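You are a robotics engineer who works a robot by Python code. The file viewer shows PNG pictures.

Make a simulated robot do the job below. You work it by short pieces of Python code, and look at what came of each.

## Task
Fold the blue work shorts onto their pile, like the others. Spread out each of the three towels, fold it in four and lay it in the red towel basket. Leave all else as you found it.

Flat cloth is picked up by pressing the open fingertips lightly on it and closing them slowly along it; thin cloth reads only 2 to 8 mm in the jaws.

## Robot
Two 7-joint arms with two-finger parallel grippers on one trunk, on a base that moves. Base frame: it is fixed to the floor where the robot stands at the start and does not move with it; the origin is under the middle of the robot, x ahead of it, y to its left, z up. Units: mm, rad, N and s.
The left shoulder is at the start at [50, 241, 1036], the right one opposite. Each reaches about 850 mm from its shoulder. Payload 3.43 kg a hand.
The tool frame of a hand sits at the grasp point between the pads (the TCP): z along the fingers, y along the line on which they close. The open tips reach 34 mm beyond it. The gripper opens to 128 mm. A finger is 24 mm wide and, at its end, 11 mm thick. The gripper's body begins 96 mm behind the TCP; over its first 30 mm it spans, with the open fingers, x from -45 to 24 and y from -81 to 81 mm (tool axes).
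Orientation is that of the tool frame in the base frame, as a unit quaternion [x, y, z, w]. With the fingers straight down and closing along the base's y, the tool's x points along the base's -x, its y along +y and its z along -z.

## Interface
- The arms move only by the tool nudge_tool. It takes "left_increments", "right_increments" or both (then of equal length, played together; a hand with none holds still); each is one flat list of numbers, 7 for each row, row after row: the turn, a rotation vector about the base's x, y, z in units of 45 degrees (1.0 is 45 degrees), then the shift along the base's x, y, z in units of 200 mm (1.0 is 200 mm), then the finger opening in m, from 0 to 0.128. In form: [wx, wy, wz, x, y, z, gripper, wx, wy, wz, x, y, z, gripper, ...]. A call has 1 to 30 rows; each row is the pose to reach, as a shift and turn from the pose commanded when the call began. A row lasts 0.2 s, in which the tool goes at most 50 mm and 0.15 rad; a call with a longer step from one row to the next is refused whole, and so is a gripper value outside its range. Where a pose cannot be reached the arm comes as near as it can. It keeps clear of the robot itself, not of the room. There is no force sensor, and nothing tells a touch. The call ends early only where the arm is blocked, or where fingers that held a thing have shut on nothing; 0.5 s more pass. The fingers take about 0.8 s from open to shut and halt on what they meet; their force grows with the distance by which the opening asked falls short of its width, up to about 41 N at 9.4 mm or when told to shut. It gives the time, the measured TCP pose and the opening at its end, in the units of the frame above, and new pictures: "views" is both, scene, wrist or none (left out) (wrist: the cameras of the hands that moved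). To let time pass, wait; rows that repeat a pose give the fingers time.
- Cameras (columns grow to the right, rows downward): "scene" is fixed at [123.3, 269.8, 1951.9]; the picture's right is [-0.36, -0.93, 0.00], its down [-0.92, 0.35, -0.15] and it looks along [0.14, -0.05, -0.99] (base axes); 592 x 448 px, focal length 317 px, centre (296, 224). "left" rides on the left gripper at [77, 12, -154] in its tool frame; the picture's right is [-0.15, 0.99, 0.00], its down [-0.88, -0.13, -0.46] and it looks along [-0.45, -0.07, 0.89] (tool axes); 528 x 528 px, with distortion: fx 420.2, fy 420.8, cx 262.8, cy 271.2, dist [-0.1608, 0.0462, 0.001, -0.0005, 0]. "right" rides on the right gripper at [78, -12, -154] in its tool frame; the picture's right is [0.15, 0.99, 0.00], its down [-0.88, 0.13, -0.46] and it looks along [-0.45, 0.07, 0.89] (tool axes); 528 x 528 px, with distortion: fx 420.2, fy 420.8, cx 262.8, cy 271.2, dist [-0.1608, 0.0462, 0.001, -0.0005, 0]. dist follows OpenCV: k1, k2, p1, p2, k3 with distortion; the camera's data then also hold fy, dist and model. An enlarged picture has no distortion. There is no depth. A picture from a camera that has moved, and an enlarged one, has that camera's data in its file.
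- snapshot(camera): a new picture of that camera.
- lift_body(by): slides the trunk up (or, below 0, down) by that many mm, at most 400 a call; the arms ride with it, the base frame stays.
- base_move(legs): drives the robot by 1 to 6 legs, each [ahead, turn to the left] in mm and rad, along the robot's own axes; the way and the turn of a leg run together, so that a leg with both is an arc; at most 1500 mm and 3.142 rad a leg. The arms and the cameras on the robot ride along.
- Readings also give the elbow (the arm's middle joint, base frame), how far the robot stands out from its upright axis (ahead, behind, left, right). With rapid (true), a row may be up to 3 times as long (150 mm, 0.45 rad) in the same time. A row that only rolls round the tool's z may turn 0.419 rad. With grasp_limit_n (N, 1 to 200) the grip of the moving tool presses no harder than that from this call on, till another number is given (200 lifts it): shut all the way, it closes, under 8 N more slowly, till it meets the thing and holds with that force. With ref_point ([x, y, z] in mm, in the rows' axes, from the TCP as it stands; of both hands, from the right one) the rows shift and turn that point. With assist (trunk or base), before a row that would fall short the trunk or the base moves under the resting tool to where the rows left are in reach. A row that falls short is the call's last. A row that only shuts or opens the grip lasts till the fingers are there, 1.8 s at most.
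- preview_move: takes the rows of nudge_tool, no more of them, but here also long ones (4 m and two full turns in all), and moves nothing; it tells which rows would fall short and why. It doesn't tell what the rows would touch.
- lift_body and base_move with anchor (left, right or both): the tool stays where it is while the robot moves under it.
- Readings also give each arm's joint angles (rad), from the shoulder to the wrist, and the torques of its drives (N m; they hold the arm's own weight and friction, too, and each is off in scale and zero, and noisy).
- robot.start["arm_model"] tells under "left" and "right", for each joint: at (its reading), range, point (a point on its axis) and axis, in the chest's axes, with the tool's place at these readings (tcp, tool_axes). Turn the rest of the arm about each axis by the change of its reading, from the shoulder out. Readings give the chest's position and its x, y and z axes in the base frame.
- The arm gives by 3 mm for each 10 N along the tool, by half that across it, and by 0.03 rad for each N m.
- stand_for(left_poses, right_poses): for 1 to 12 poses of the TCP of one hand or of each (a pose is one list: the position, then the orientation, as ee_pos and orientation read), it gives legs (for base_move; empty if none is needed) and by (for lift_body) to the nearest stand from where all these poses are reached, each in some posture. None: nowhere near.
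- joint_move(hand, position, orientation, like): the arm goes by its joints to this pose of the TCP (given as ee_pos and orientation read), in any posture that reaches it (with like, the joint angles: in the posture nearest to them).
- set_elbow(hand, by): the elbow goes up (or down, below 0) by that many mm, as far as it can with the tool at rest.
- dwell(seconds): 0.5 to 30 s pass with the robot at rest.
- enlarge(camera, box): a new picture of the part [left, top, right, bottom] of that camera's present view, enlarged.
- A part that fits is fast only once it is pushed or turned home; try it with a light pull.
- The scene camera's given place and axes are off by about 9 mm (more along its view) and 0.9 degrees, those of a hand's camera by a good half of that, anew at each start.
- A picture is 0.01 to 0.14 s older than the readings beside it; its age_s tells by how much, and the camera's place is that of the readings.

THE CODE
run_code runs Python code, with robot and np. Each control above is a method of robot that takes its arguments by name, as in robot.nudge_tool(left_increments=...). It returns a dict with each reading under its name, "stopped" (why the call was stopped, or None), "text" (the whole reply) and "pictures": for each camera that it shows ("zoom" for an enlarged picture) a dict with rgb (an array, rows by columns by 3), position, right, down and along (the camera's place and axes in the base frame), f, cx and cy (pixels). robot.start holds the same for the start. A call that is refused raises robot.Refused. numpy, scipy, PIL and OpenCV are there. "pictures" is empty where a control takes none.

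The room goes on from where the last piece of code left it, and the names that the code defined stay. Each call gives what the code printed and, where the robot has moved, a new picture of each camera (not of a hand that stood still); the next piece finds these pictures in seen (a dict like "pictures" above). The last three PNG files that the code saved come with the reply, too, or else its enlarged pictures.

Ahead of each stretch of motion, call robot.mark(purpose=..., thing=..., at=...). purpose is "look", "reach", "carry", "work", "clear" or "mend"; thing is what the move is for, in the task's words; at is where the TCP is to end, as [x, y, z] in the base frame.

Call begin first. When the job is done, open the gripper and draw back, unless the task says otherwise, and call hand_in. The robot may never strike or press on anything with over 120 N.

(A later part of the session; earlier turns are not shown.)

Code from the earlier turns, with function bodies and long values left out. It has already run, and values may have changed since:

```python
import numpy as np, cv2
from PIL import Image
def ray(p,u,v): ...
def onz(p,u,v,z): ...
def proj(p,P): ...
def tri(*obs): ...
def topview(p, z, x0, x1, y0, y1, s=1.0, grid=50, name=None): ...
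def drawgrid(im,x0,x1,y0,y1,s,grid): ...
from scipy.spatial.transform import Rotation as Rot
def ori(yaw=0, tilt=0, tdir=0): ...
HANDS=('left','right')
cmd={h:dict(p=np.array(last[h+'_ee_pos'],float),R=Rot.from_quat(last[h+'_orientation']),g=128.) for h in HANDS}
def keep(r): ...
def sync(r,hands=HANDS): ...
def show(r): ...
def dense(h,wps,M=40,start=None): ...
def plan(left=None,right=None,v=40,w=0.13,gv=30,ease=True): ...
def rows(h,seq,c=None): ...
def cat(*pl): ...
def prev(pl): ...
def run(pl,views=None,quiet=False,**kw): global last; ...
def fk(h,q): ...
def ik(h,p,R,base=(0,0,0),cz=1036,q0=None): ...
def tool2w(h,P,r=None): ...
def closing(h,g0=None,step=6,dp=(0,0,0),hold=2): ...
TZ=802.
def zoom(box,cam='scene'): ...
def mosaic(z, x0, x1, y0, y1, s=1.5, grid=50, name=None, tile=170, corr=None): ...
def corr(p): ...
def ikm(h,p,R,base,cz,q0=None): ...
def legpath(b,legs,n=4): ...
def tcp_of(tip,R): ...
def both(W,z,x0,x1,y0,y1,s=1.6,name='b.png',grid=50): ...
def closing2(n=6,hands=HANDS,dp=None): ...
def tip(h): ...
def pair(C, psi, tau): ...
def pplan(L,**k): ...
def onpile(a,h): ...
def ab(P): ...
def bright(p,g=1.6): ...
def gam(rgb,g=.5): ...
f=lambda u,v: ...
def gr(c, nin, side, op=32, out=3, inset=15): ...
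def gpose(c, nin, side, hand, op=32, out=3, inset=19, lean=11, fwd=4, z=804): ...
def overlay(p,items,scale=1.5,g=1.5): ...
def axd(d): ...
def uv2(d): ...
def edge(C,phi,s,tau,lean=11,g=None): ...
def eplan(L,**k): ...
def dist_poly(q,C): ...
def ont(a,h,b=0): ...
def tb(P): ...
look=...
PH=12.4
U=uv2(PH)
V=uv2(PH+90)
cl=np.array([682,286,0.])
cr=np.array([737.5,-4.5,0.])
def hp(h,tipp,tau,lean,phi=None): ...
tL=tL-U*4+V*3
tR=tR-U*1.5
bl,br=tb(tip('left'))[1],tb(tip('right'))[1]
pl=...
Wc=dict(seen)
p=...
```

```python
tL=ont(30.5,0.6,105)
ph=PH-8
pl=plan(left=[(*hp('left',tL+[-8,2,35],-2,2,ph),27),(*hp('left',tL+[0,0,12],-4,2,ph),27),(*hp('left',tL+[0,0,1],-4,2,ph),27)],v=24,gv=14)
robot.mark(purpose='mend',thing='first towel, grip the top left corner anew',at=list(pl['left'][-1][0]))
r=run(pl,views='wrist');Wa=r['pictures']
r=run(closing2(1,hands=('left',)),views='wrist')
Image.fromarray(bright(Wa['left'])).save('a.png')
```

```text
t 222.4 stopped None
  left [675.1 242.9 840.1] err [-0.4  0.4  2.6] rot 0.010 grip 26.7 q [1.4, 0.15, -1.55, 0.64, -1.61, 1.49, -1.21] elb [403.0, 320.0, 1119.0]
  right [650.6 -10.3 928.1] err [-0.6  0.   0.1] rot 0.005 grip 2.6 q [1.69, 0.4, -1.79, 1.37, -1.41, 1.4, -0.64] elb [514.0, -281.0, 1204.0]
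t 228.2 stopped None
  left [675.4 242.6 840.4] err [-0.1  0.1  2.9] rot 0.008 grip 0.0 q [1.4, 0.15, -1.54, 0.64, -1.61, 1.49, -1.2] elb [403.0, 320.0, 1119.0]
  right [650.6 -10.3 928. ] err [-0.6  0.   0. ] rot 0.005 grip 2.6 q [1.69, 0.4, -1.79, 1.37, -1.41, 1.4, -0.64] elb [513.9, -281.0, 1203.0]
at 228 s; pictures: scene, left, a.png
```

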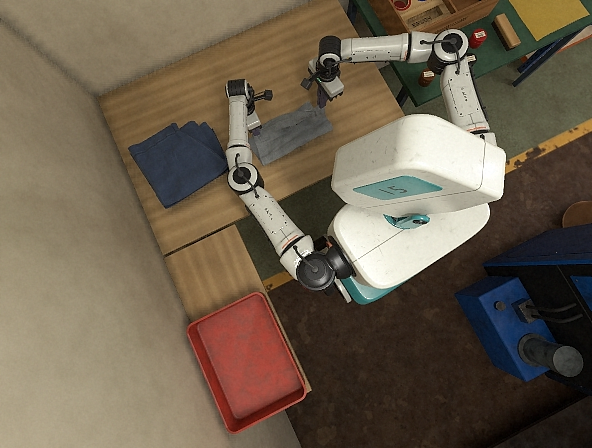

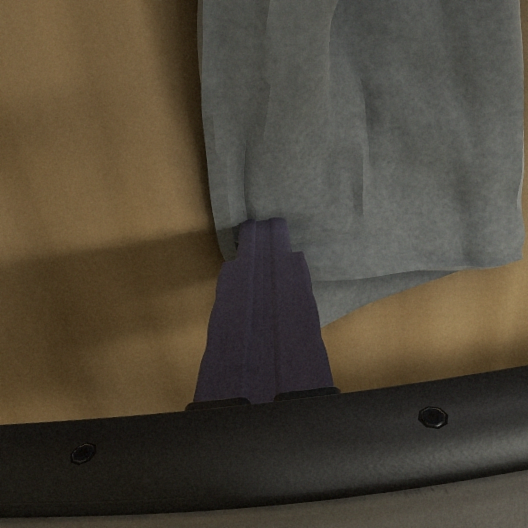

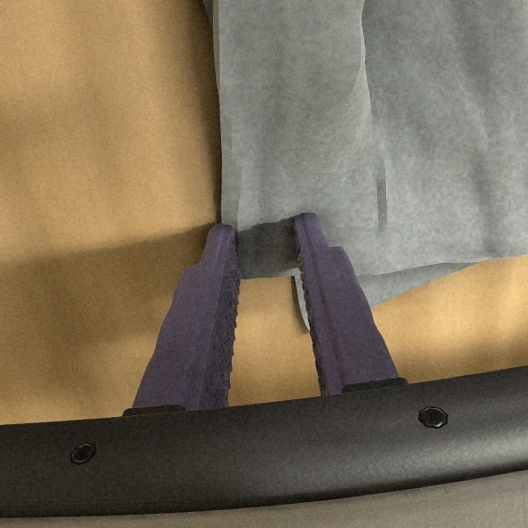

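```python
pl=plan(left=[(*hp('left',tL+[0,0,14],-4,2,ph),0),(*hp('left',tL+U*22+[0,0,32],-4,2,ph),23)],v=20,gv=14)
r=run(pl,views='wrist');Wa=r['pictures']
im=topview(Wa['left'],805,620,760,170,330,s=5,grid=0);Image.fromarray(drawgrid(np.clip(im*1.5,0,255).astype(np.uint8),620,760,170,330,5,10)).save('a.png')
```

```text
t 229.4 stopped None
  left [696.9 247.4 869.2] err [-0.1  0.2  0.7] rot 0.006 grip 23.1 q [1.45, 0.01, -1.53, 0.36, -1.59, 1.53, -1.36] elb [415.0, 280.0, 1136.0]
  right [651.  -10.2 927.9] err [-0.2  0.1 -0.1] rot 0.005 grip 2.6 q [1.69, 0.4, -1.79, 1.37, -1.41, 1.4, -0.64] elb [514.0, -281.0, 1204.0]
at 229 s; pictures: scene, left, a.png
```

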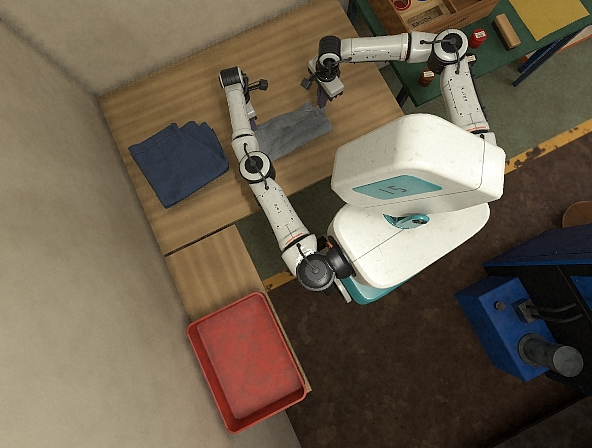

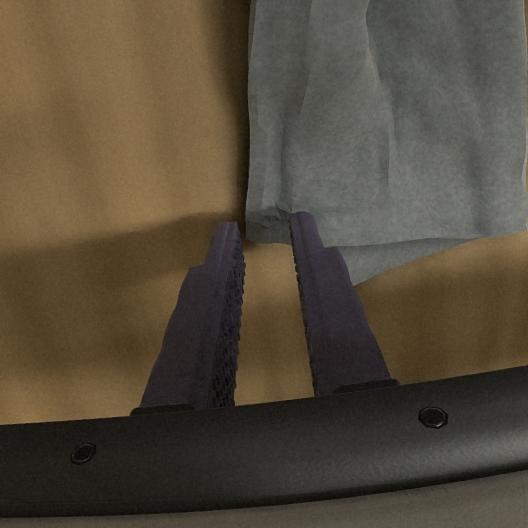

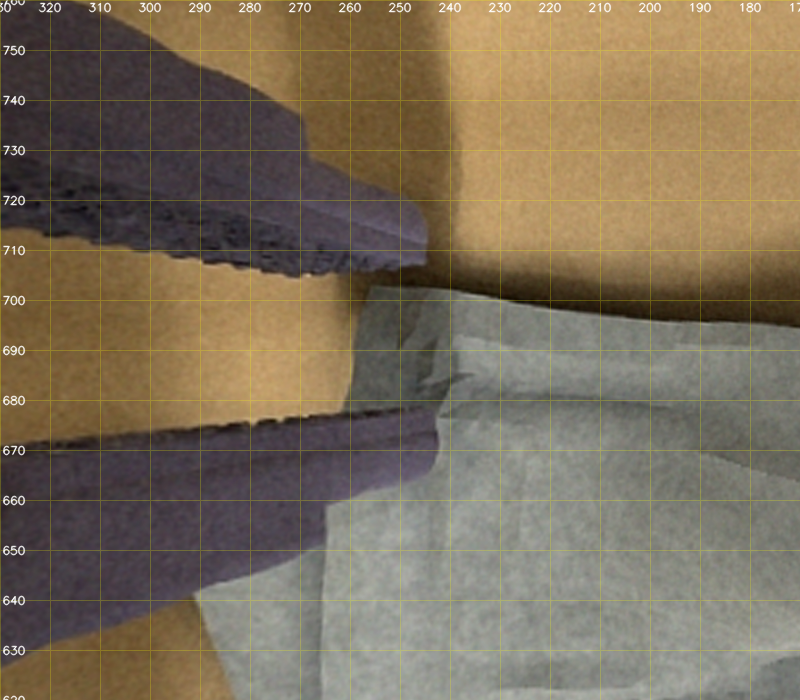

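```python
tL=np.array([693,243.5,802.3]);ph=0
pl=plan(left=[(*hp('left',tL+[0,0,12],-5,1,ph),23),(*hp('left',tL,-5,1,ph),23)],v=16)
p=prev(pl)
if 'every row' in p['text']:
    robot.mark(purpose='mend',thing='first towel, grip the top left corner anew',at=list(pl['left'][-1][0]))
    r=run(pl,views='wrist');Wa=r['pictures']
    Image.fromarray(bright(zoom([170,150,370,350],'left'))).save('a.png')
```

```text
rows 4 left hand would fall short: row 3, 4 (row 3: joint 4 at its end (1 is at the shoulder); short by 10.0 mm and 0.017 rad; the last pose is in reach with the trunk moved by -50.0 mm; with assist the robot looks for a place from which the rows are in reach)
at 229 s; pictures: scene
```

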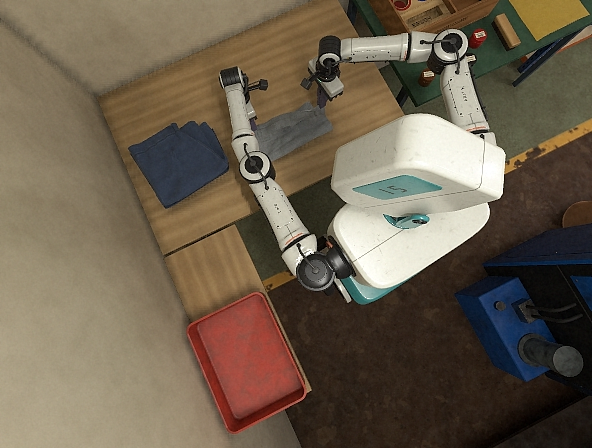

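```python
robot.mark(purpose='mend',thing='first towel, grip the top left corner anew',at=[696,243.5,836])
r=robot.lift_body(by=-70,anchor='both');last=r;print(r['stopped'],r['chest position']);g={h:cmd[h]['g'] for h in HANDS};sync(r)
pl=plan(left=[(*hp('left',tL+[0,0,12],-4.5,1,ph),23),(*hp('left',tL,-4.5,1,ph),23)],v=16)
p=prev(pl)
if 'every row' in p['text']:
    r=run(pl,views='wrist');Wa=r['pictures']
    Image.fromarray(bright(zoom([170,150,370,350],'left'))).save('a.png')
```

```text
None [110.1, -13.6, 1101.3]
rows 4 every row is in reach
t 232.3 stopped None
  left [695.6 243.2 838.5] err [-0.1 -0.9  2.3] rot 0.004 grip 23.4 q [1.52, 0.02, -1.54, 0.41, -1.59, 1.61, -1.39] elb [416.0, 282.0, 1085.0]
  right [650.6 -10.5 928.1] err [-0.5 -0.2 -0.5] rot 0.002 grip 2.6 q [1.8, 0.4, -1.73, 1.35, -1.33, 1.52, -0.65] elb [509.0, -282.0, 1165.0]
at 232 s; pictures: scene, left, a.png
```

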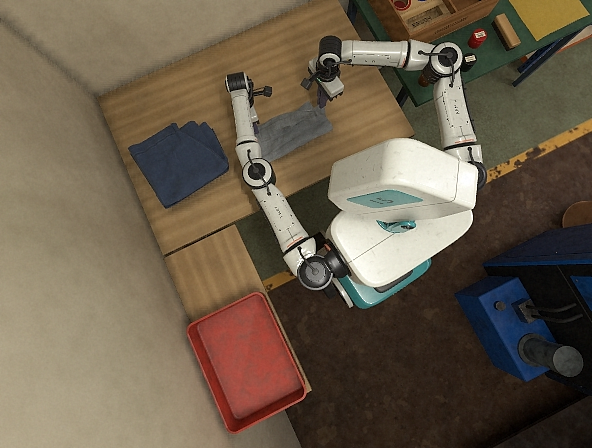

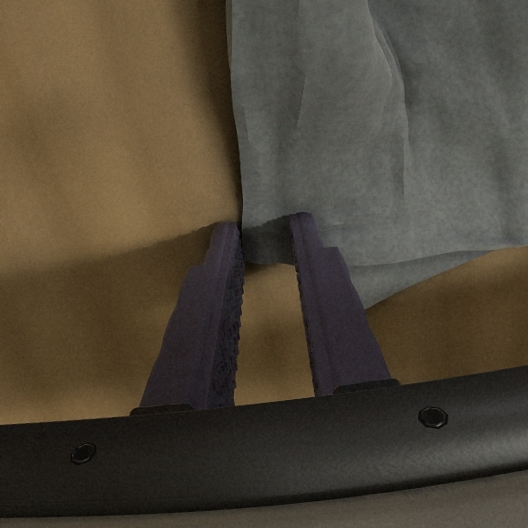

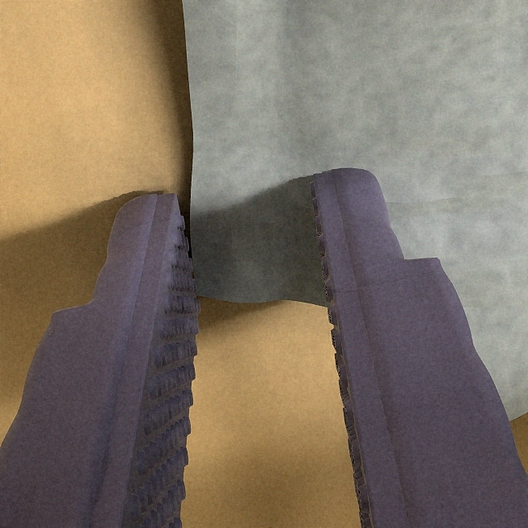

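```python
r=run(closing2(1,hands=('left',)),views='wrist')
if r['left_grip_width']>1.5:
    pl=plan(left=[hp('left',ont(22,45,112),0,2,PH-6),hp('left',ont(-45,100,124),0,2)],v=24)
    robot.mark(purpose='mend',thing='first towel, peel the top half back',at=list(pl['left'][-1][0]))
    r=run(pl,views='both')
```

```text
t 238.0 stopped None
  left [694.7 243.3 838.8] err [-1.  -0.8  2.6] rot 0.007 grip 0.0 q [1.52, 0.02, -1.54, 0.4, -1.59, 1.61, -1.39] elb [417.0, 281.0, 1085.0]
  right [650.6 -10.5 928. ] err [-0.5 -0.2 -0.6] rot 0.002 grip 2.6 q [1.8, 0.4, -1.73, 1.35, -1.33, 1.52, -0.65] elb [509.0, -282.0, 1165.0]
at 238 s; pictures: scene, left
```

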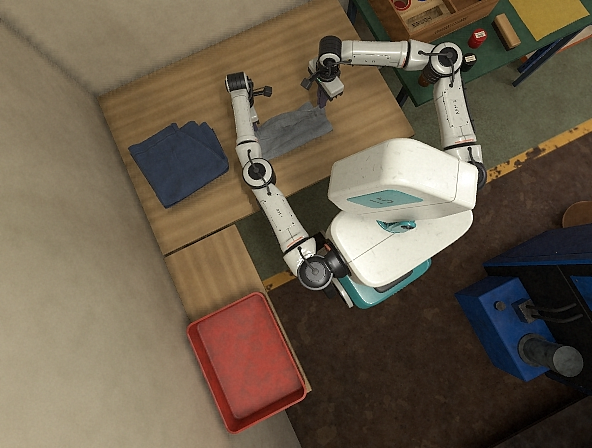

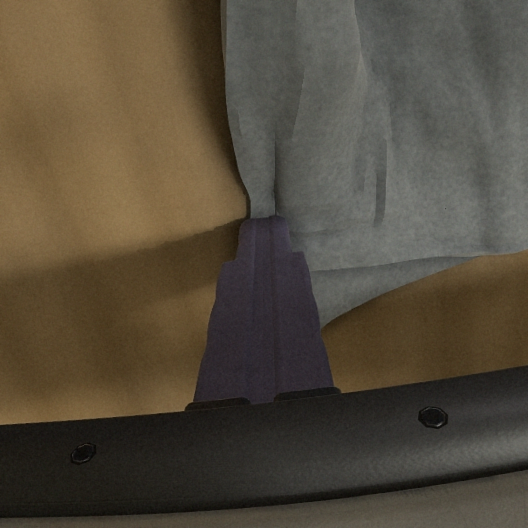

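```python
pl=plan(left=[(cmd['left']['p']+[-6,0,28],None,None)],v=16)
r=run(pl,views='wrist')
Image.fromarray(bright(zoom([170,130,370,330],'left'))).save('a.png')
```

```text
t 238.8 stopped None
  left [689.7 244.1 863.2] err [ 0.  0. -1.] rot 0.003 grip 0.0 q [1.55, 0.08, -1.53, 0.53, -1.58, 1.65, -1.32] elb [413.0, 301.0, 1097.0]
  right [651.  -10.4 927.8] err [-0.1 -0.1 -0.8] rot 0.002 grip 2.6 q [1.8, 0.4, -1.73, 1.35, -1.33, 1.52, -0.65] elb [509.0, -282.0, 1165.0]
at 239 s; pictures: scene, left, a.png
```

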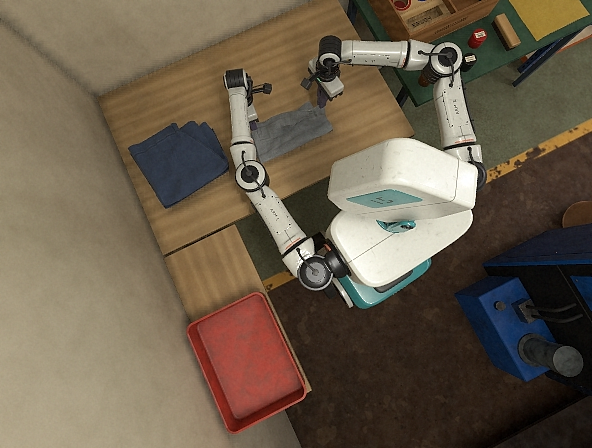

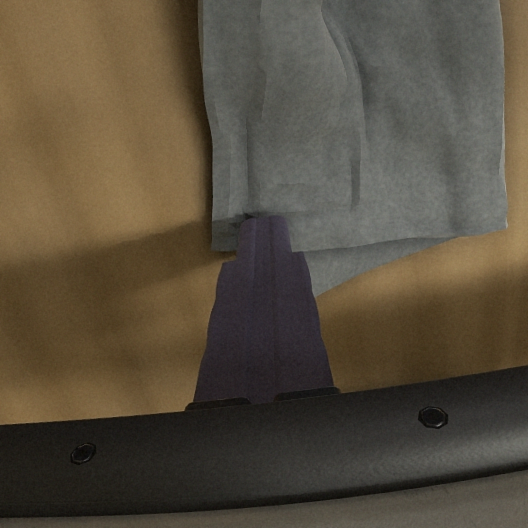

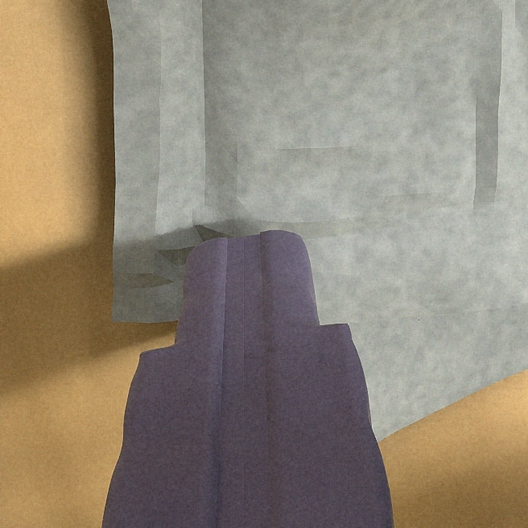

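```python
Wa=dict(seen)
c=onz(Wa['left'],213,250,806);e2=onz(Wa['left'],211,150,806);print(c,e2)
tL=np.array([c[0]-19.5,c[1]-14,803.0]);ph=0
pl=plan(left=[(*hp('left',tL+[0,0,20],-5,1,ph),45),(*hp('left',tL,-5,1,ph),45)],v=14,gv=14)
p=prev(pl)
if 'every row' in p['text']:
    robot.mark(purpose='mend',thing='first towel, grip the top left corner with a wider bite',at=list(pl['left'][-1][0]))
    r=run(pl,views='wrist');Wa=r['pictures']
    Image.fromarray(bright(zoom([150,130,390,370],'left'))).save('a.png')
```

```text
[714.3 254.1 806. ] [704.9 201.1 806. ]
rows 6 every row is in reach
t 240.3 stopped None
  left [697.1 240.1 838.5] err [-0.6 -0.6  1.6] rot 0.005 grip 44.9 q [1.52, -0.06, -1.54, 0.26, -1.59, 1.62, -1.45] elb [419.0, 259.0, 1086.0]
  right [650.8 -10.6 928. ] err [-0.3 -0.3 -0.6] rot 0.002 grip 2.6 q [1.8, 0.4, -1.73, 1.35, -1.33, 1.52, -0.65] elb [509.0, -282.0, 1165.0]
at 240 s; pictures: scene, left, a.png
```

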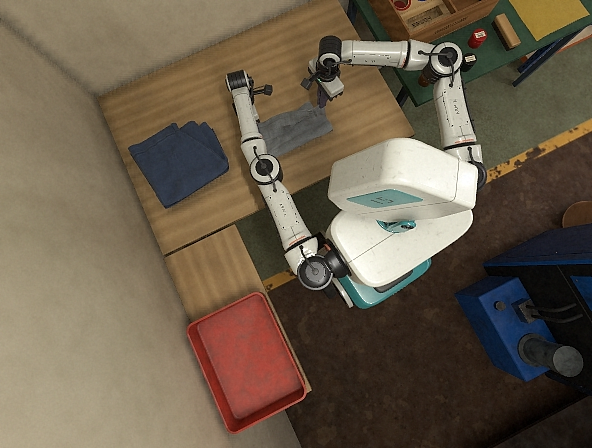

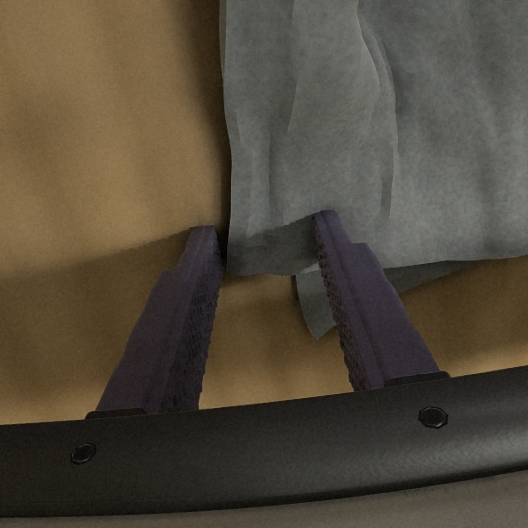

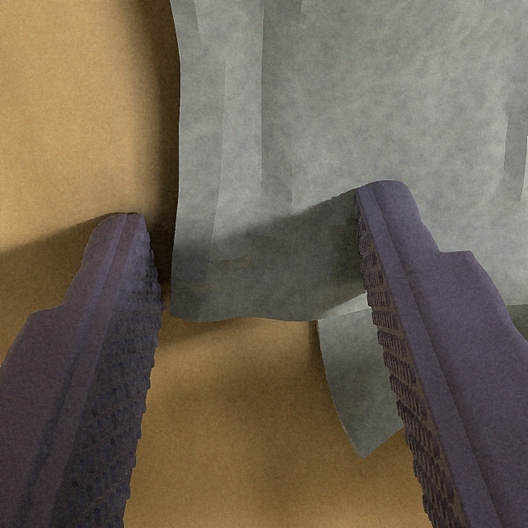

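```python
r=run(closing2(2,hands=('left',),dp={'left':[0,0,-1]}),views='wrist')
if r['left_grip_width']>1.5:
    pl=plan(left=[hp('left',ont(28,45,106),0,2,PH-6)],v=20)
    robot.mark(purpose='mend',thing='first towel, peel the top half back',at=list(pl['left'][-1][0]))
    r=run(pl,views='both')
```

```text
t 246.9 stopped None
  left [696.  240.1 839.7] err [-1.7 -0.6  3.8] rot 0.005 grip 7.9 q [1.52, -0.03, -1.54, 0.32, -1.59, 1.62, -1.43] elb [418.0, 267.0, 1086.0]
  right [650.4 -10.6 928.2] err [-0.7 -0.3 -0.4] rot 0.002 grip 2.6 q [1.8, 0.4, -1.73, 1.35, -1.33, 1.52, -0.65] elb [509.0, -282.0, 1165.0]
t 248.2 stopped None
  left [669.6 241.8 880.2] err [-0.9 -0.9 -0.8] rot 0.006 grip 4.3 q [1.57, 0.29, -1.51, 0.96, -1.58, 1.61, -1.0] elb [392.0, 364.0, 1102.0]
  right [651.1 -10.5 927.8] err [ 0.  -0.2 -0.8] rot 0.002 grip 2.6 q [1.8, 0.4, -1.73, 1.35, -1.33, 1.52, -0.65] elb [509.0, -282.0, 1165.0]
at 248 s; pictures: scene, left
```

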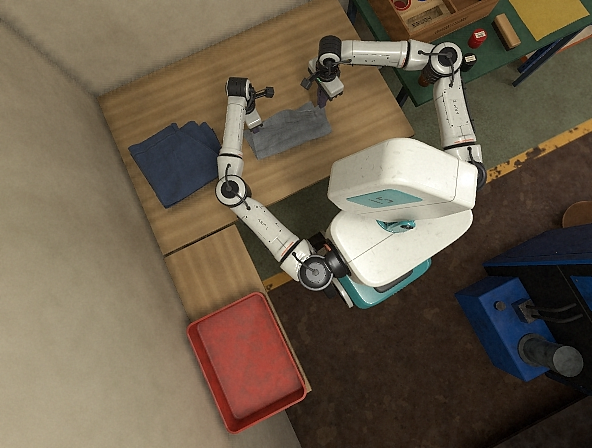

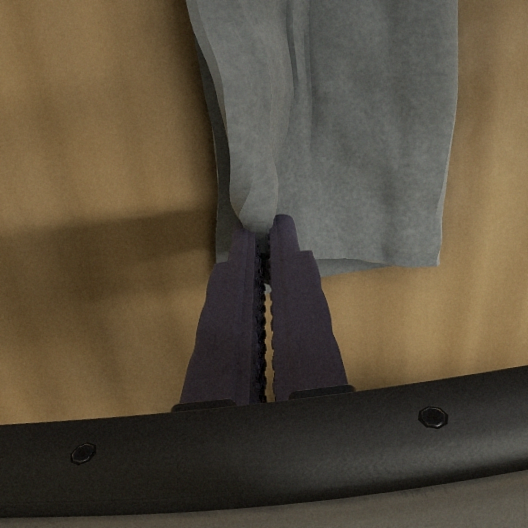

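```python
fL=tb(onz(seen['left'],440,265,810));print(fL)
a0=fL[0]
pl=plan(left=[hp('left',ont(a0+65,95,118),0,2,PH-6),hp('left',ont(a0,116,124),0,2,PH-6),hp('left',ont(a0-48,92,126),0,2,PH-6)],
        right=[hp('right',ont(-55,100,-135),0,2,PH-3),hp('right',ont(-110,120,-135),0,2,PH-5),hp('right',ont(-150,100,-133),0,2,PH-6)],v=24)
p=prev(pl)
if 'every row' in p['text']:
    r=run(pl,views='both');look(460,800,-100,330,s=2.4,tile=90)
```

```text
[-69.6 161.9   8. ]
rows 9 every row is in reach
t 250.5 stopped None
  left [524.  230.9 927.3] err [ 0.  -0.1 -0.7] rot 0.006 grip 4.3 q [1.62, 0.67, -1.44, 1.76, -1.48, 1.7, -0.56] elb [324.0, 458.0, 1116.0]
  right [547.7 -31.1 934.8] err [-0.5  0.2 -1.2] rot 0.005 grip 2.6 q [1.87, 0.57, -1.71, 1.84, -1.32, 1.49, -0.23] elb [494.0, -335.0, 1178.0]
at 251 s; pictures: scene, right, left, a.png
```

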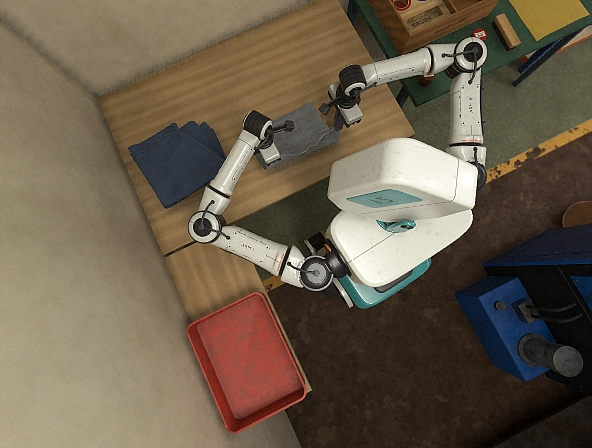

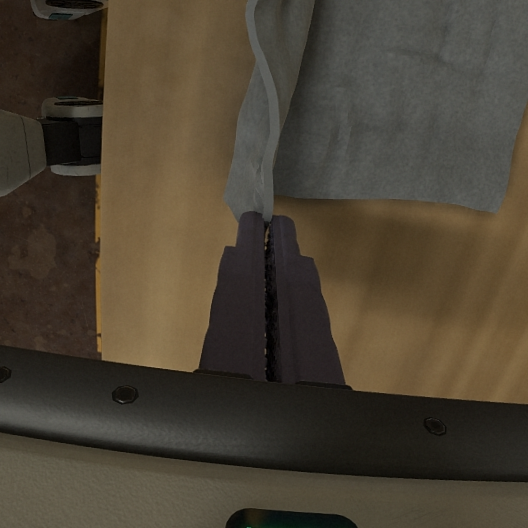

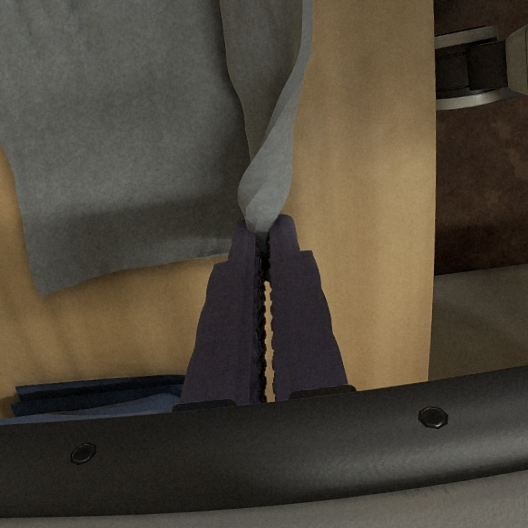

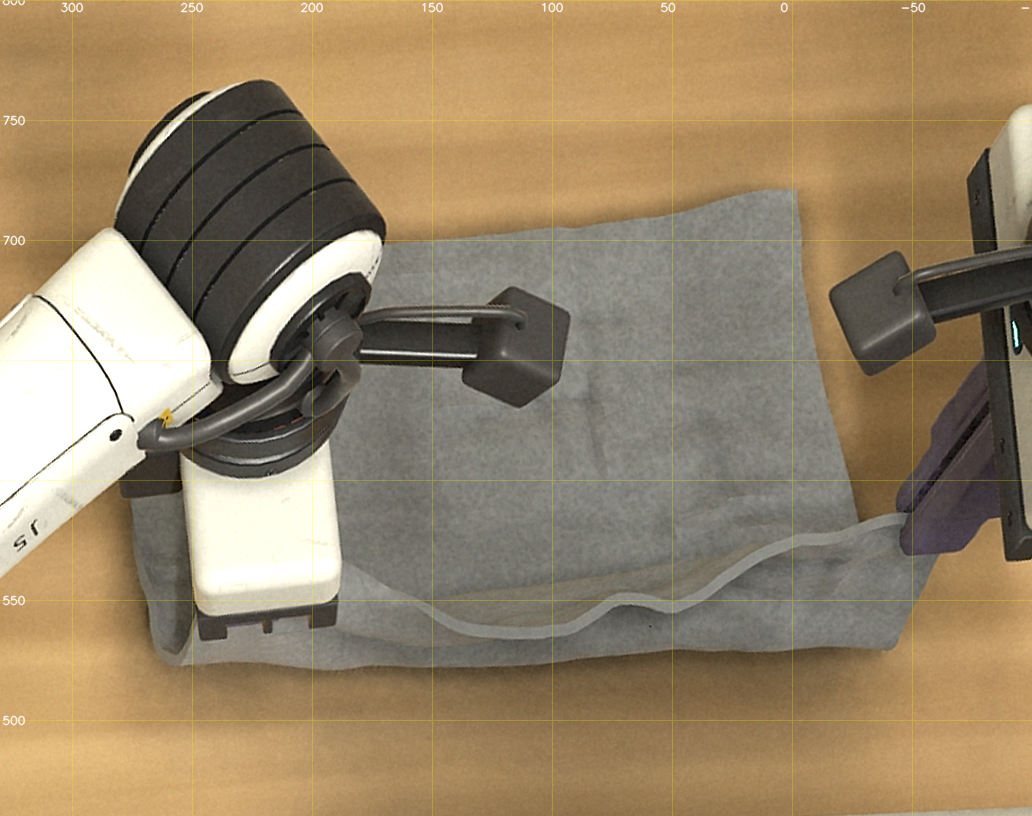

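```python
bL=onz(seen['left'],43,295,805);bR=onz(seen['right'],499,212,805);print(bL,bR)
bR=np.array([721.5,-1,805.]);bL=bL-[0,3,0]
d=bL-bR;PH2=np.degrees(np.arctan2(d[1],d[0]))-90;print(PH2,np.linalg.norm(d))
U2=uv2(PH2);V2=uv2(PH2+90)
eL=bL-U2*36-V2*14;eR=bR-U2*17+V2*11;eL[2]=eR[2]=TZ+11
sL,sR_=tip('left'),tip('right')
def arc(s,e,fr,hh): return [np.r_[(s+(e-s)*f)[:2],TZ+h] for f,h in zip(fr,hh)]
LA=arc(sL,eL,(.3,.6,.85,1),(96,78,42,11));RA=arc(sR_,eR,(.3,.6,.85,1),(112,92,48,11))
pl=plan(left=[hp('left',p,t,2,PH2) for p,t in zip(LA,(0,-3,-6,-9))],right=[hp('right',p,t,2,PH2) for p,t in zip(RA,(0,-3,-6,-9))],v=22)
p=prev(pl)
if 'every row' in p['text']:
    robot.mark(purpose='mend',thing='first towel, lay the top half corner on corner',at=list(pl['left'][-1][0]))
    r=run(pl,views='both');look(460,800,-100,330,s=2.4,tile=90)
```

```text
[699.4 301.8 805. ] [721.3   1.1 805. ]
4.222636342049142 300.6082144326885
rows 11 every row is in reach
t 253.2 stopped None
  left [669.9 283.2 846.2] err [ 0.2 -0.6 -0.4] rot 0.005 grip 4.3 q [1.52, 0.16, -1.52, 0.53, -1.56, 1.69, -1.32] elb [406.0, 325.0, 1087.0]
  right [708.4   8.1 846.1] err [-0.7  0.2 -0.5] rot 0.008 grip 2.6 q [1.59, 0.11, -1.75, 0.68, -1.29, 1.57, -0.88] elb [515.0, -192.0, 1105.0]
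at 253 s; pictures: scene, right, left, a.png
```

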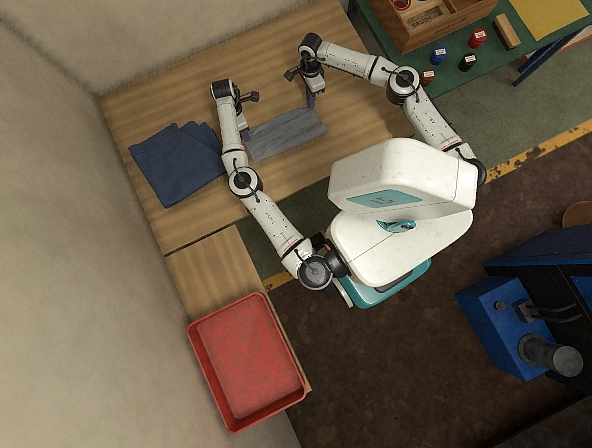

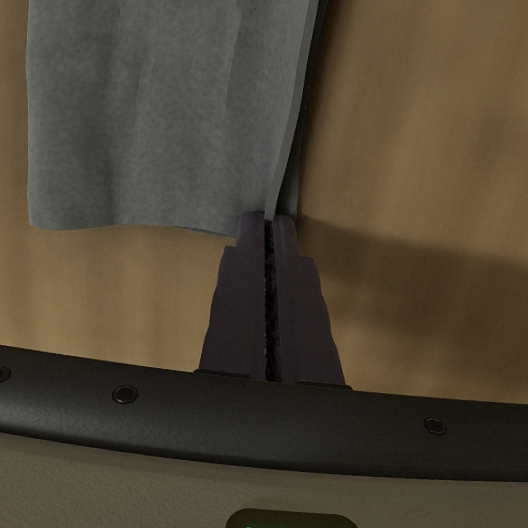

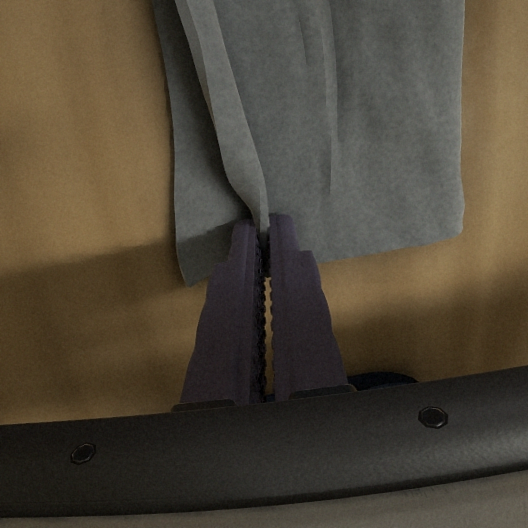

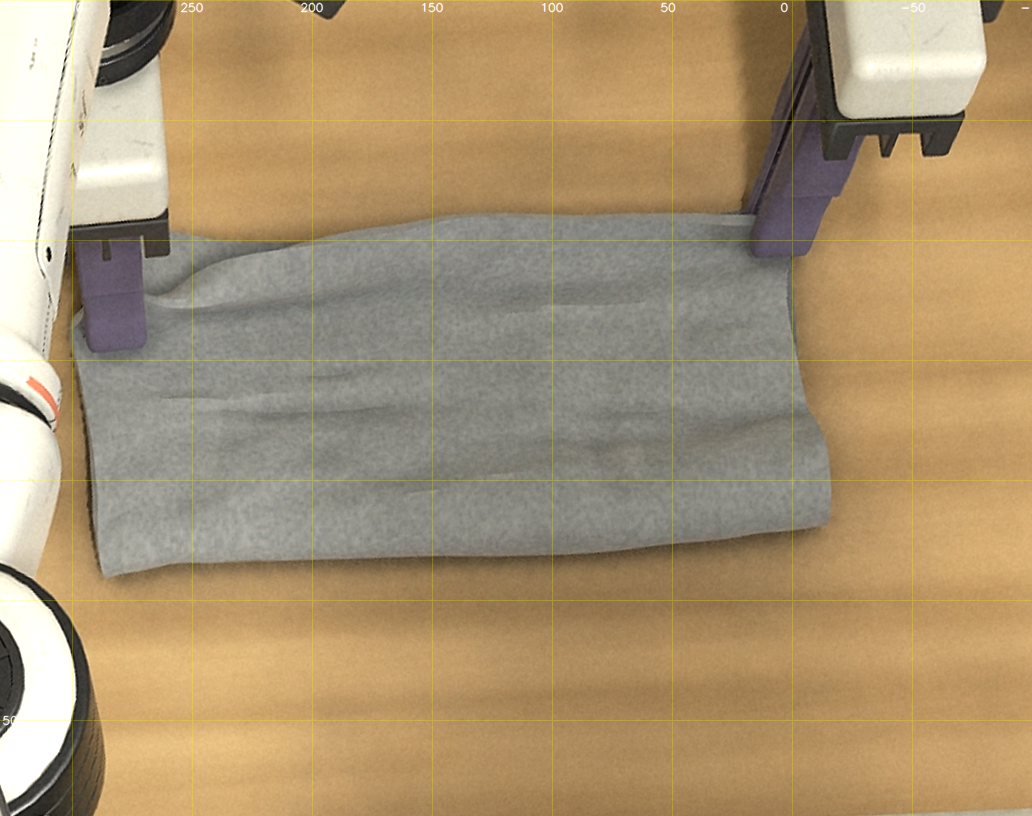

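```python
pl=plan(left=[(*hp('left',eL+[0,0,1],-8,2,PH2),20),(*hp('left',eL+U2*48+[0,0,3],4,2,PH2),22),(*hp('left',eL+U2*20+V2*15+[0,0,100],12,6,PH2+15),40)],
        right=[(*hp('right',eR+[0,0,1],-8,2,PH2),20),(*hp('right',eR+U2*32+[0,0,3],0,2,PH2),22),(*hp('right',eR-U2*20-V2*75+[0,0,110],10,12,PH2),40)],v=24,gv=10)
p=prev(pl)
if 'every row' in p['text']:
    robot.mark(purpose='clear',thing='first towel, let go of the corners',at=list(pl['left'][-1][0]))
    r=run(pl,views='both');look(500,800,-70,350,s=2.4,tile=90)
```

```text
rows 12 every row is in reach
t 256.6 stopped None
  left [675.  299.4 945.1] err [-0.5 -0.3 -1. ] rot 0.002 grip 39.3 q [1.65, 0.54, -1.46, 1.23, -1.64, 1.51, -0.76] elb [350.0, 428.0, 1125.0]
  right [683.6 -75.2 955.6] err [-0.5 -0.2 -0.2] rot 0.003 grip 40.6 q [1.85, 0.72, -1.72, 1.57, -1.39, 1.34, -0.61] elb [480.0, -376.0, 1167.0]
at 257 s; pictures: scene, right, left, a.png
```

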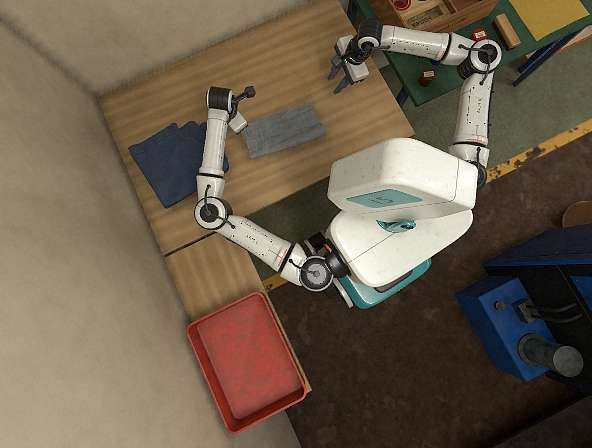

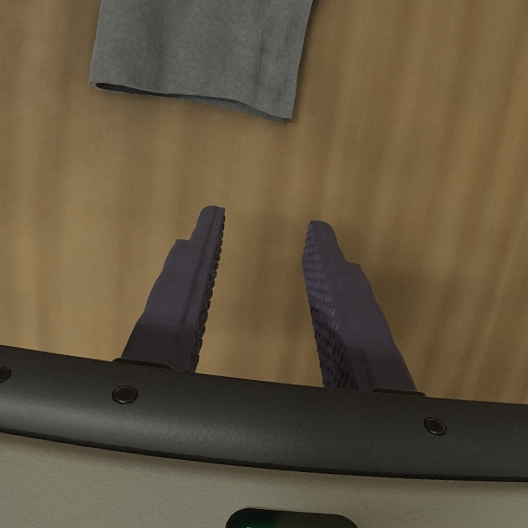

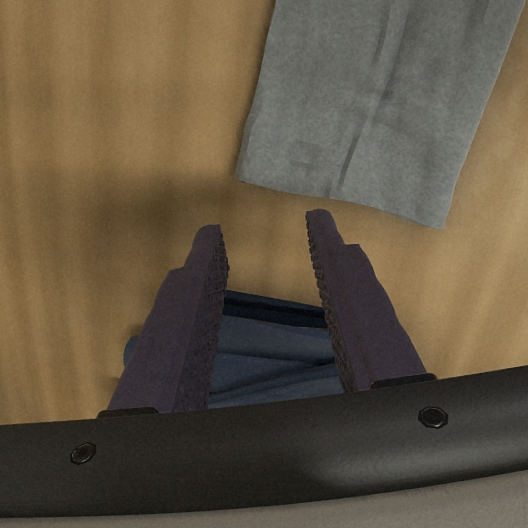

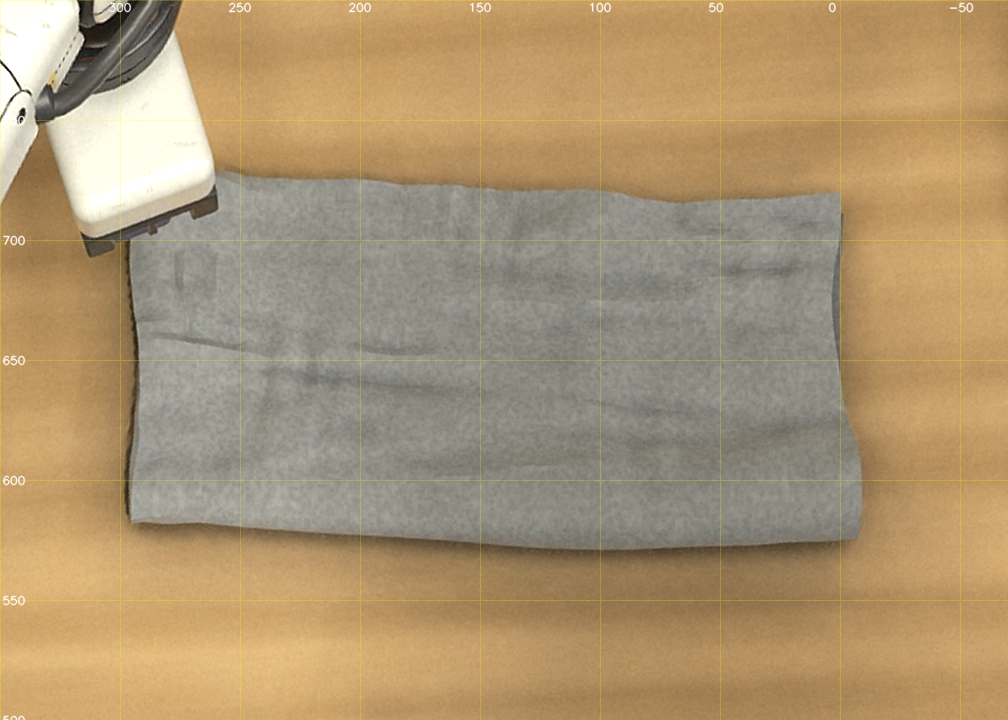

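```python
RP=ori(178);P2=np.array([646,139,TZ])
pl=plan(left=[(tcp_of(P2+[5,45,75],ori(160,3,0)),ori(160,3,0),80),(tcp_of(P2+[0,0,22],RP),RP,92),(tcp_of(P2+[0,0,2.5],RP),RP,92)],v=30)
p=prev(pl)
if 'every row' in p['text']:
    robot.mark(purpose='reach',thing='first towel, middle of the folded strip',at=list(pl['left'][-1][0]))
    r=run(pl,views='wrist');Wa=r['pictures']
    r=run(closing2(4,hands=('left',)),views='both')
    Image.fromarray(bright(Wa['left'])).save('b.png');look(500,800,-70,350,s=2.4,tile=90)
```

```text
rows 12 every row is in reach
t 259.3 stopped None
  left [645.6 138.6 841.2] err [-0.4 -0.4  2.7] rot 0.005 grip 92.4 q [1.51, 0.14, -1.56, 1.06, -1.62, 1.55, 0.68] elb [408.0, 320.0, 1084.0]
  right [683.  -75.2 956.1] err [-1.1 -0.2  0.3] rot 0.003 grip 40.6 q [1.85, 0.72, -1.72, 1.57, -1.39, 1.34, -0.61] elb [480.0, -376.0, 1167.0]
t 263.1 stopped None
  left [646.  137.7 842.6] err [ 0.  -1.3  4.1] rot 0.007 grip 11.6 q [1.51, 0.14, -1.55, 1.06, -1.62, 1.55, 0.68] elb [408.0, 319.0, 1085.0]
  right [683.  -75.4 955.8] err [-1.1 -0.4  0. ] rot 0.003 grip 40.6 q [1.85, 0.72, -1.72, 1.57, -1.39, 1.34, -0.61] elb [480.0, -376.0, 1166.0]
at 263 s; pictures: scene, left, b.png, a.png
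```

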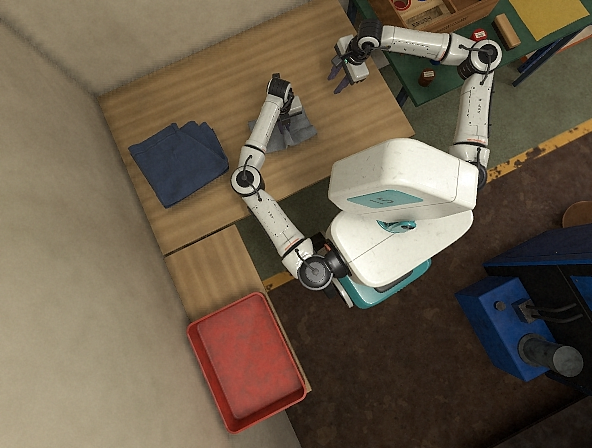

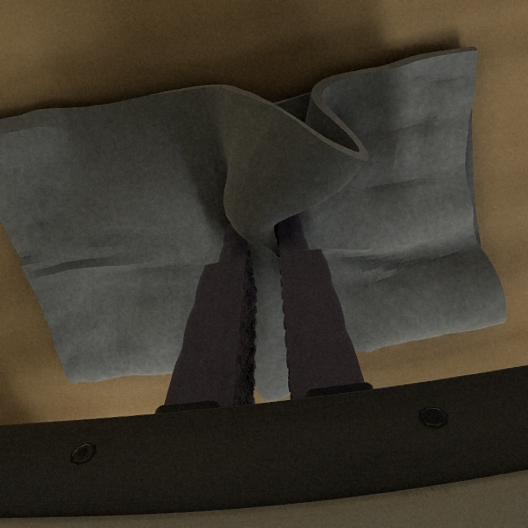

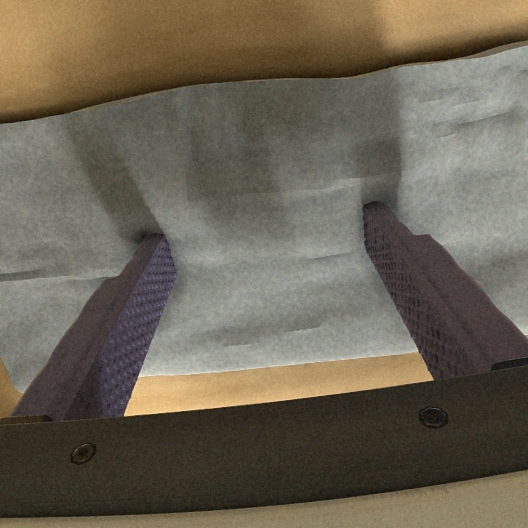

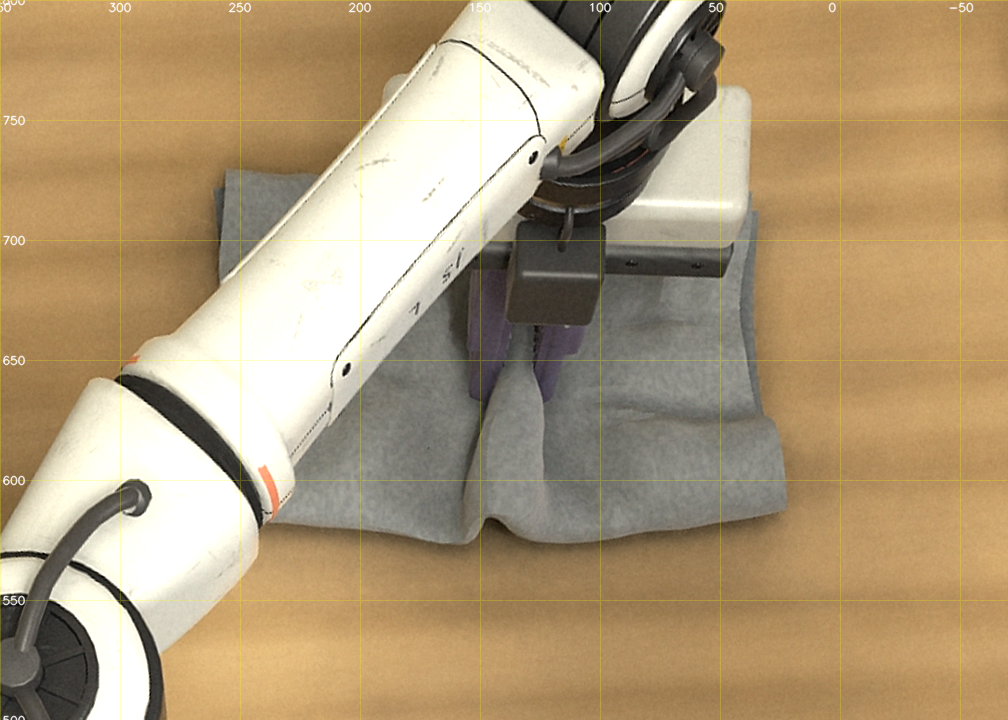

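```python
robot.mark(purpose='work',thing='first towel, second fold',at=[646,139,990])
pl=plan(left=[(cmd['left']['p']+[0,0,55],None,None)],v=20)
r=run(pl,views='wrist');Wa=r['pictures']
Image.fromarray(bright(Wa['left'])).save('b.png')
if r['left_grip_width']>8.5:
    pl=plan(left=[(cmd['left']['p']+[0,0,95],None,None)],v=24)
    r=run(pl,views='both')
Image.fromarray(bright(zoom([235,65,345,165]),1.5)).save('a.png')
```

```text
t 264.3 stopped None
  left [645.6 138.6 892.4] err [-0.4 -0.4 -1.1] rot 0.008 grip 10.2 q [1.59, 0.14, -1.52, 1.07, -1.58, 1.64, 0.69] elb [408.0, 320.0, 1111.0]
  right [683.9 -75.2 955.1] err [-0.2 -0.2 -0.7] rot 0.003 grip 40.6 q [1.85, 0.72, -1.72, 1.57, -1.39, 1.34, -0.61] elb [480.0, -376.0, 1166.0]
t 265.9 stopped None
  left [645.7 138.4 987.9] err [-0.3 -0.6 -0.6] rot 0.007 grip 10.2 q [1.75, 0.1, -1.45, 0.97, -1.5, 1.79, 0.65] elb [406.0, 306.0, 1159.0]
  right [683.9 -75.2 955. ] err [-0.2 -0.2 -0.8] rot 0.003 grip 40.6 q [1.85, 0.72, -1.72, 1.57, -1.39, 1.34, -0.61] elb [480.0, -376.0, 1166.0]
at 266 s; pictures: scene, left, b.png, a.png
```

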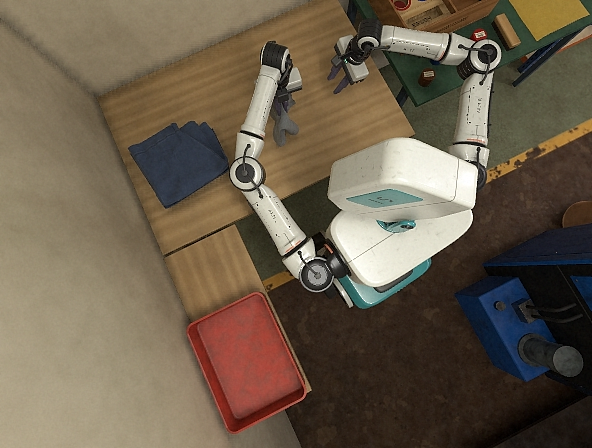

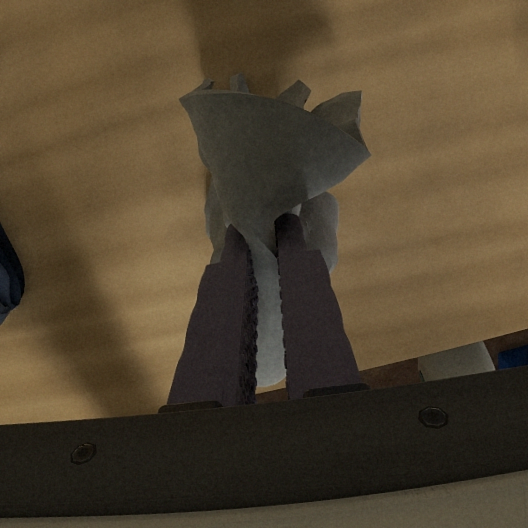

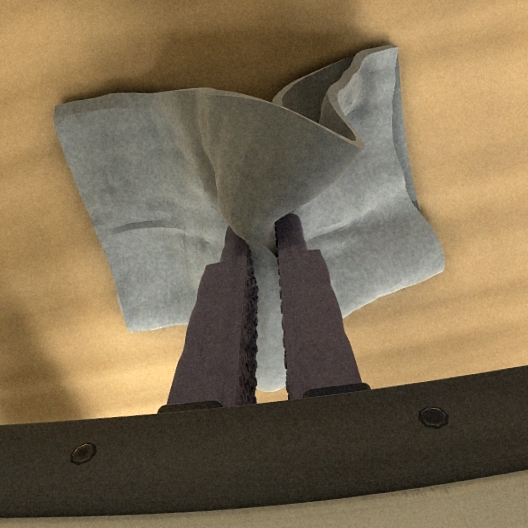

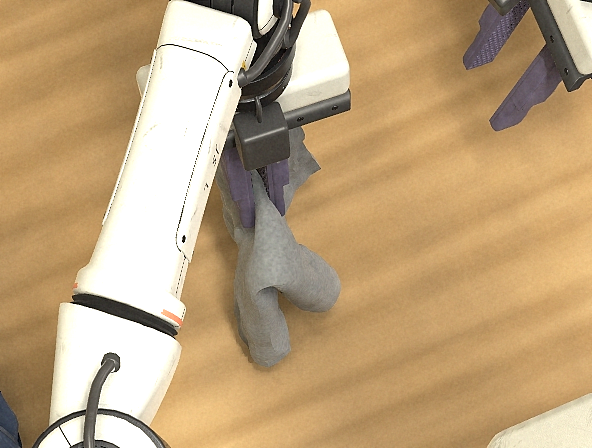

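```python
BC=np.array([-80,542,805.]);E=uv2(5);F=uv2(95)
def bp(s,h,t,f=0,dz=0):
    R=ori(275,t,5);return tcp_of(BC+E*s+F*f+[0,0,h+dz],R),R
path=[(148,175,14),(148,112,24),(115,92,28),(70,72,30),(20,42,32),(-25,19,33)]
for x in path: 
    q,e=ikm('left',*bp(*x),(110,-13,72),1101,[1.5,.6,-1.5,1.6,-1.6,1.5,1.5]);print(x,np.round(q,2).tolist(),round(e,1))
robot.mark(purpose='carry',thing='first towel, folded in four, to the red basket',at=list(bp(*path[-1])[0]))
r=run(plan(left=[([625,160,1050],ori(188,4,10),None)],v=28))
r=robot.base_move(legs=[[0,1.04]]);last=r;sync(r);print(r['stopped'],r['robot x, y, heading'],r['chest position']);show(r)
```

```text
(148, 175, 14) [1.7, 0.79, -1.31, 1.5, -1.4, 1.7, 1.16] 0.0
(148, 112, 24) [1.52, 0.96, -1.3, 1.64, -1.39, 1.43, 1.09] 0.0
(115, 92, 28) [1.45, 1.1, -1.3, 1.7, -1.34, 1.33, 0.97] 0.0
(70, 72, 30) [1.4, 1.24, -1.33, 1.72, -1.27, 1.26, 0.83] 0.0
(20, 42, 32) [1.36, 1.37, -1.4, 1.69, -1.17, 1.18, 0.63] 0.0
(-25, 19, 33) [1.34, 1.45, -1.47, 1.64, -1.09, 1.15, 0.44] 0.0
t 267.7 stopped None
  left [ 624.8  159.5 1048.9] err [-0.2 -0.5 -1.1] rot 0.010 grip 10.2 q [1.89, 0.22, -1.48, 1.12, -1.41, 1.8, 0.87] elb [386.0, 338.0, 1200.0]
  right [683.9 -75.2 954.9] err [-0.2 -0.2 -0.9] rot 0.002 grip 40.6 q [1.85, 0.72, -1.72, 1.57, -1.39, 1.34, -0.61] elb [480.0, -376.0, 1167.0]
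None [109.6, -16.1, 1.191] [110.4, -13.6, 1102.6]
t 270.8 stopped None
  left [ 249.5  511.4 1048.7] err [0. 0. 0.] rot 0.000 grip 9.9 q [1.89, 0.22, -1.48, 1.12, -1.41, 1.81, 0.88] elb [-31.0, 410.0, 1199.0]
  right [477.6 431.8 954.8] err [0. 0. 0.] rot 0.000 grip 40.6 q [1.84, 0.72, -1.72, 1.57, -1.39, 1.34, -0.61] elb [616.1, 96.0, 1167.0]
at 271 s; pictures: scene, right, left
```

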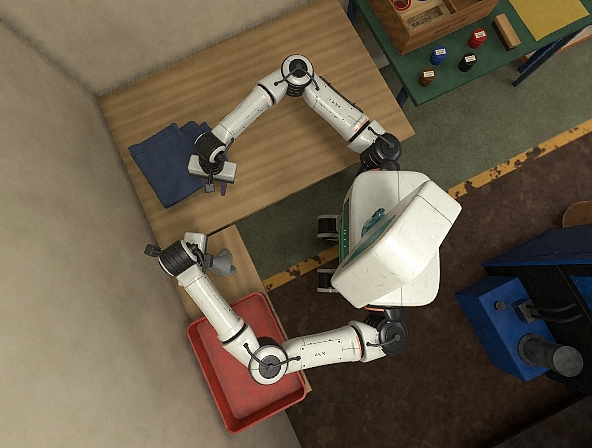

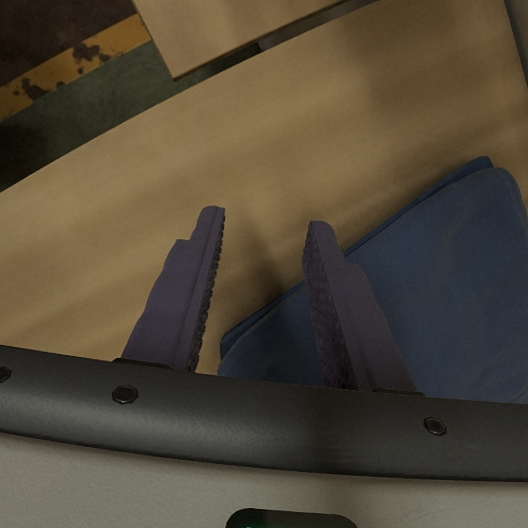

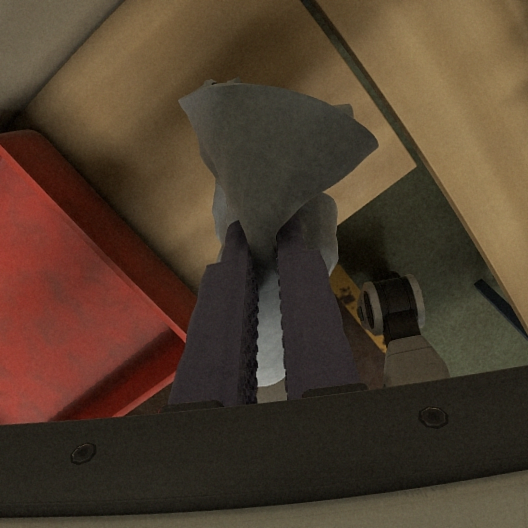

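```python
path=[(150,200,8),(120,165,16),(120,112,24),(90,92,28),(48,70,30),(0,42,32),(-40,20,33)]
pl=plan(left=[bp(*x) for x in path],v=26)
p=prev(pl)
if 'every row' in p['text']:
    r=run(pl,views='both');look(-300,130,380,710,s=2.4,z=812,tile=90)
```

```text
rows 20 every row is in reach
t 277.9 stopped None
  left [-138.6  536.6  853.6] err [-0.3 -0.3  0.1] rot 0.004 grip 9.2 q [1.28, 1.59, -1.45, 1.66, -1.04, 1.14, 0.38] elb [-378.0, 250.0, 1101.0]
  right [477.3 432.  954.8] err [-0.3  0.2  0. ] rot 0.000 grip 40.6 q [1.84, 0.72, -1.72, 1.57, -1.39, 1.34, -0.61] elb [616.1, 96.0, 1167.0]
at 278 s; pictures: scene, left, a.png
```

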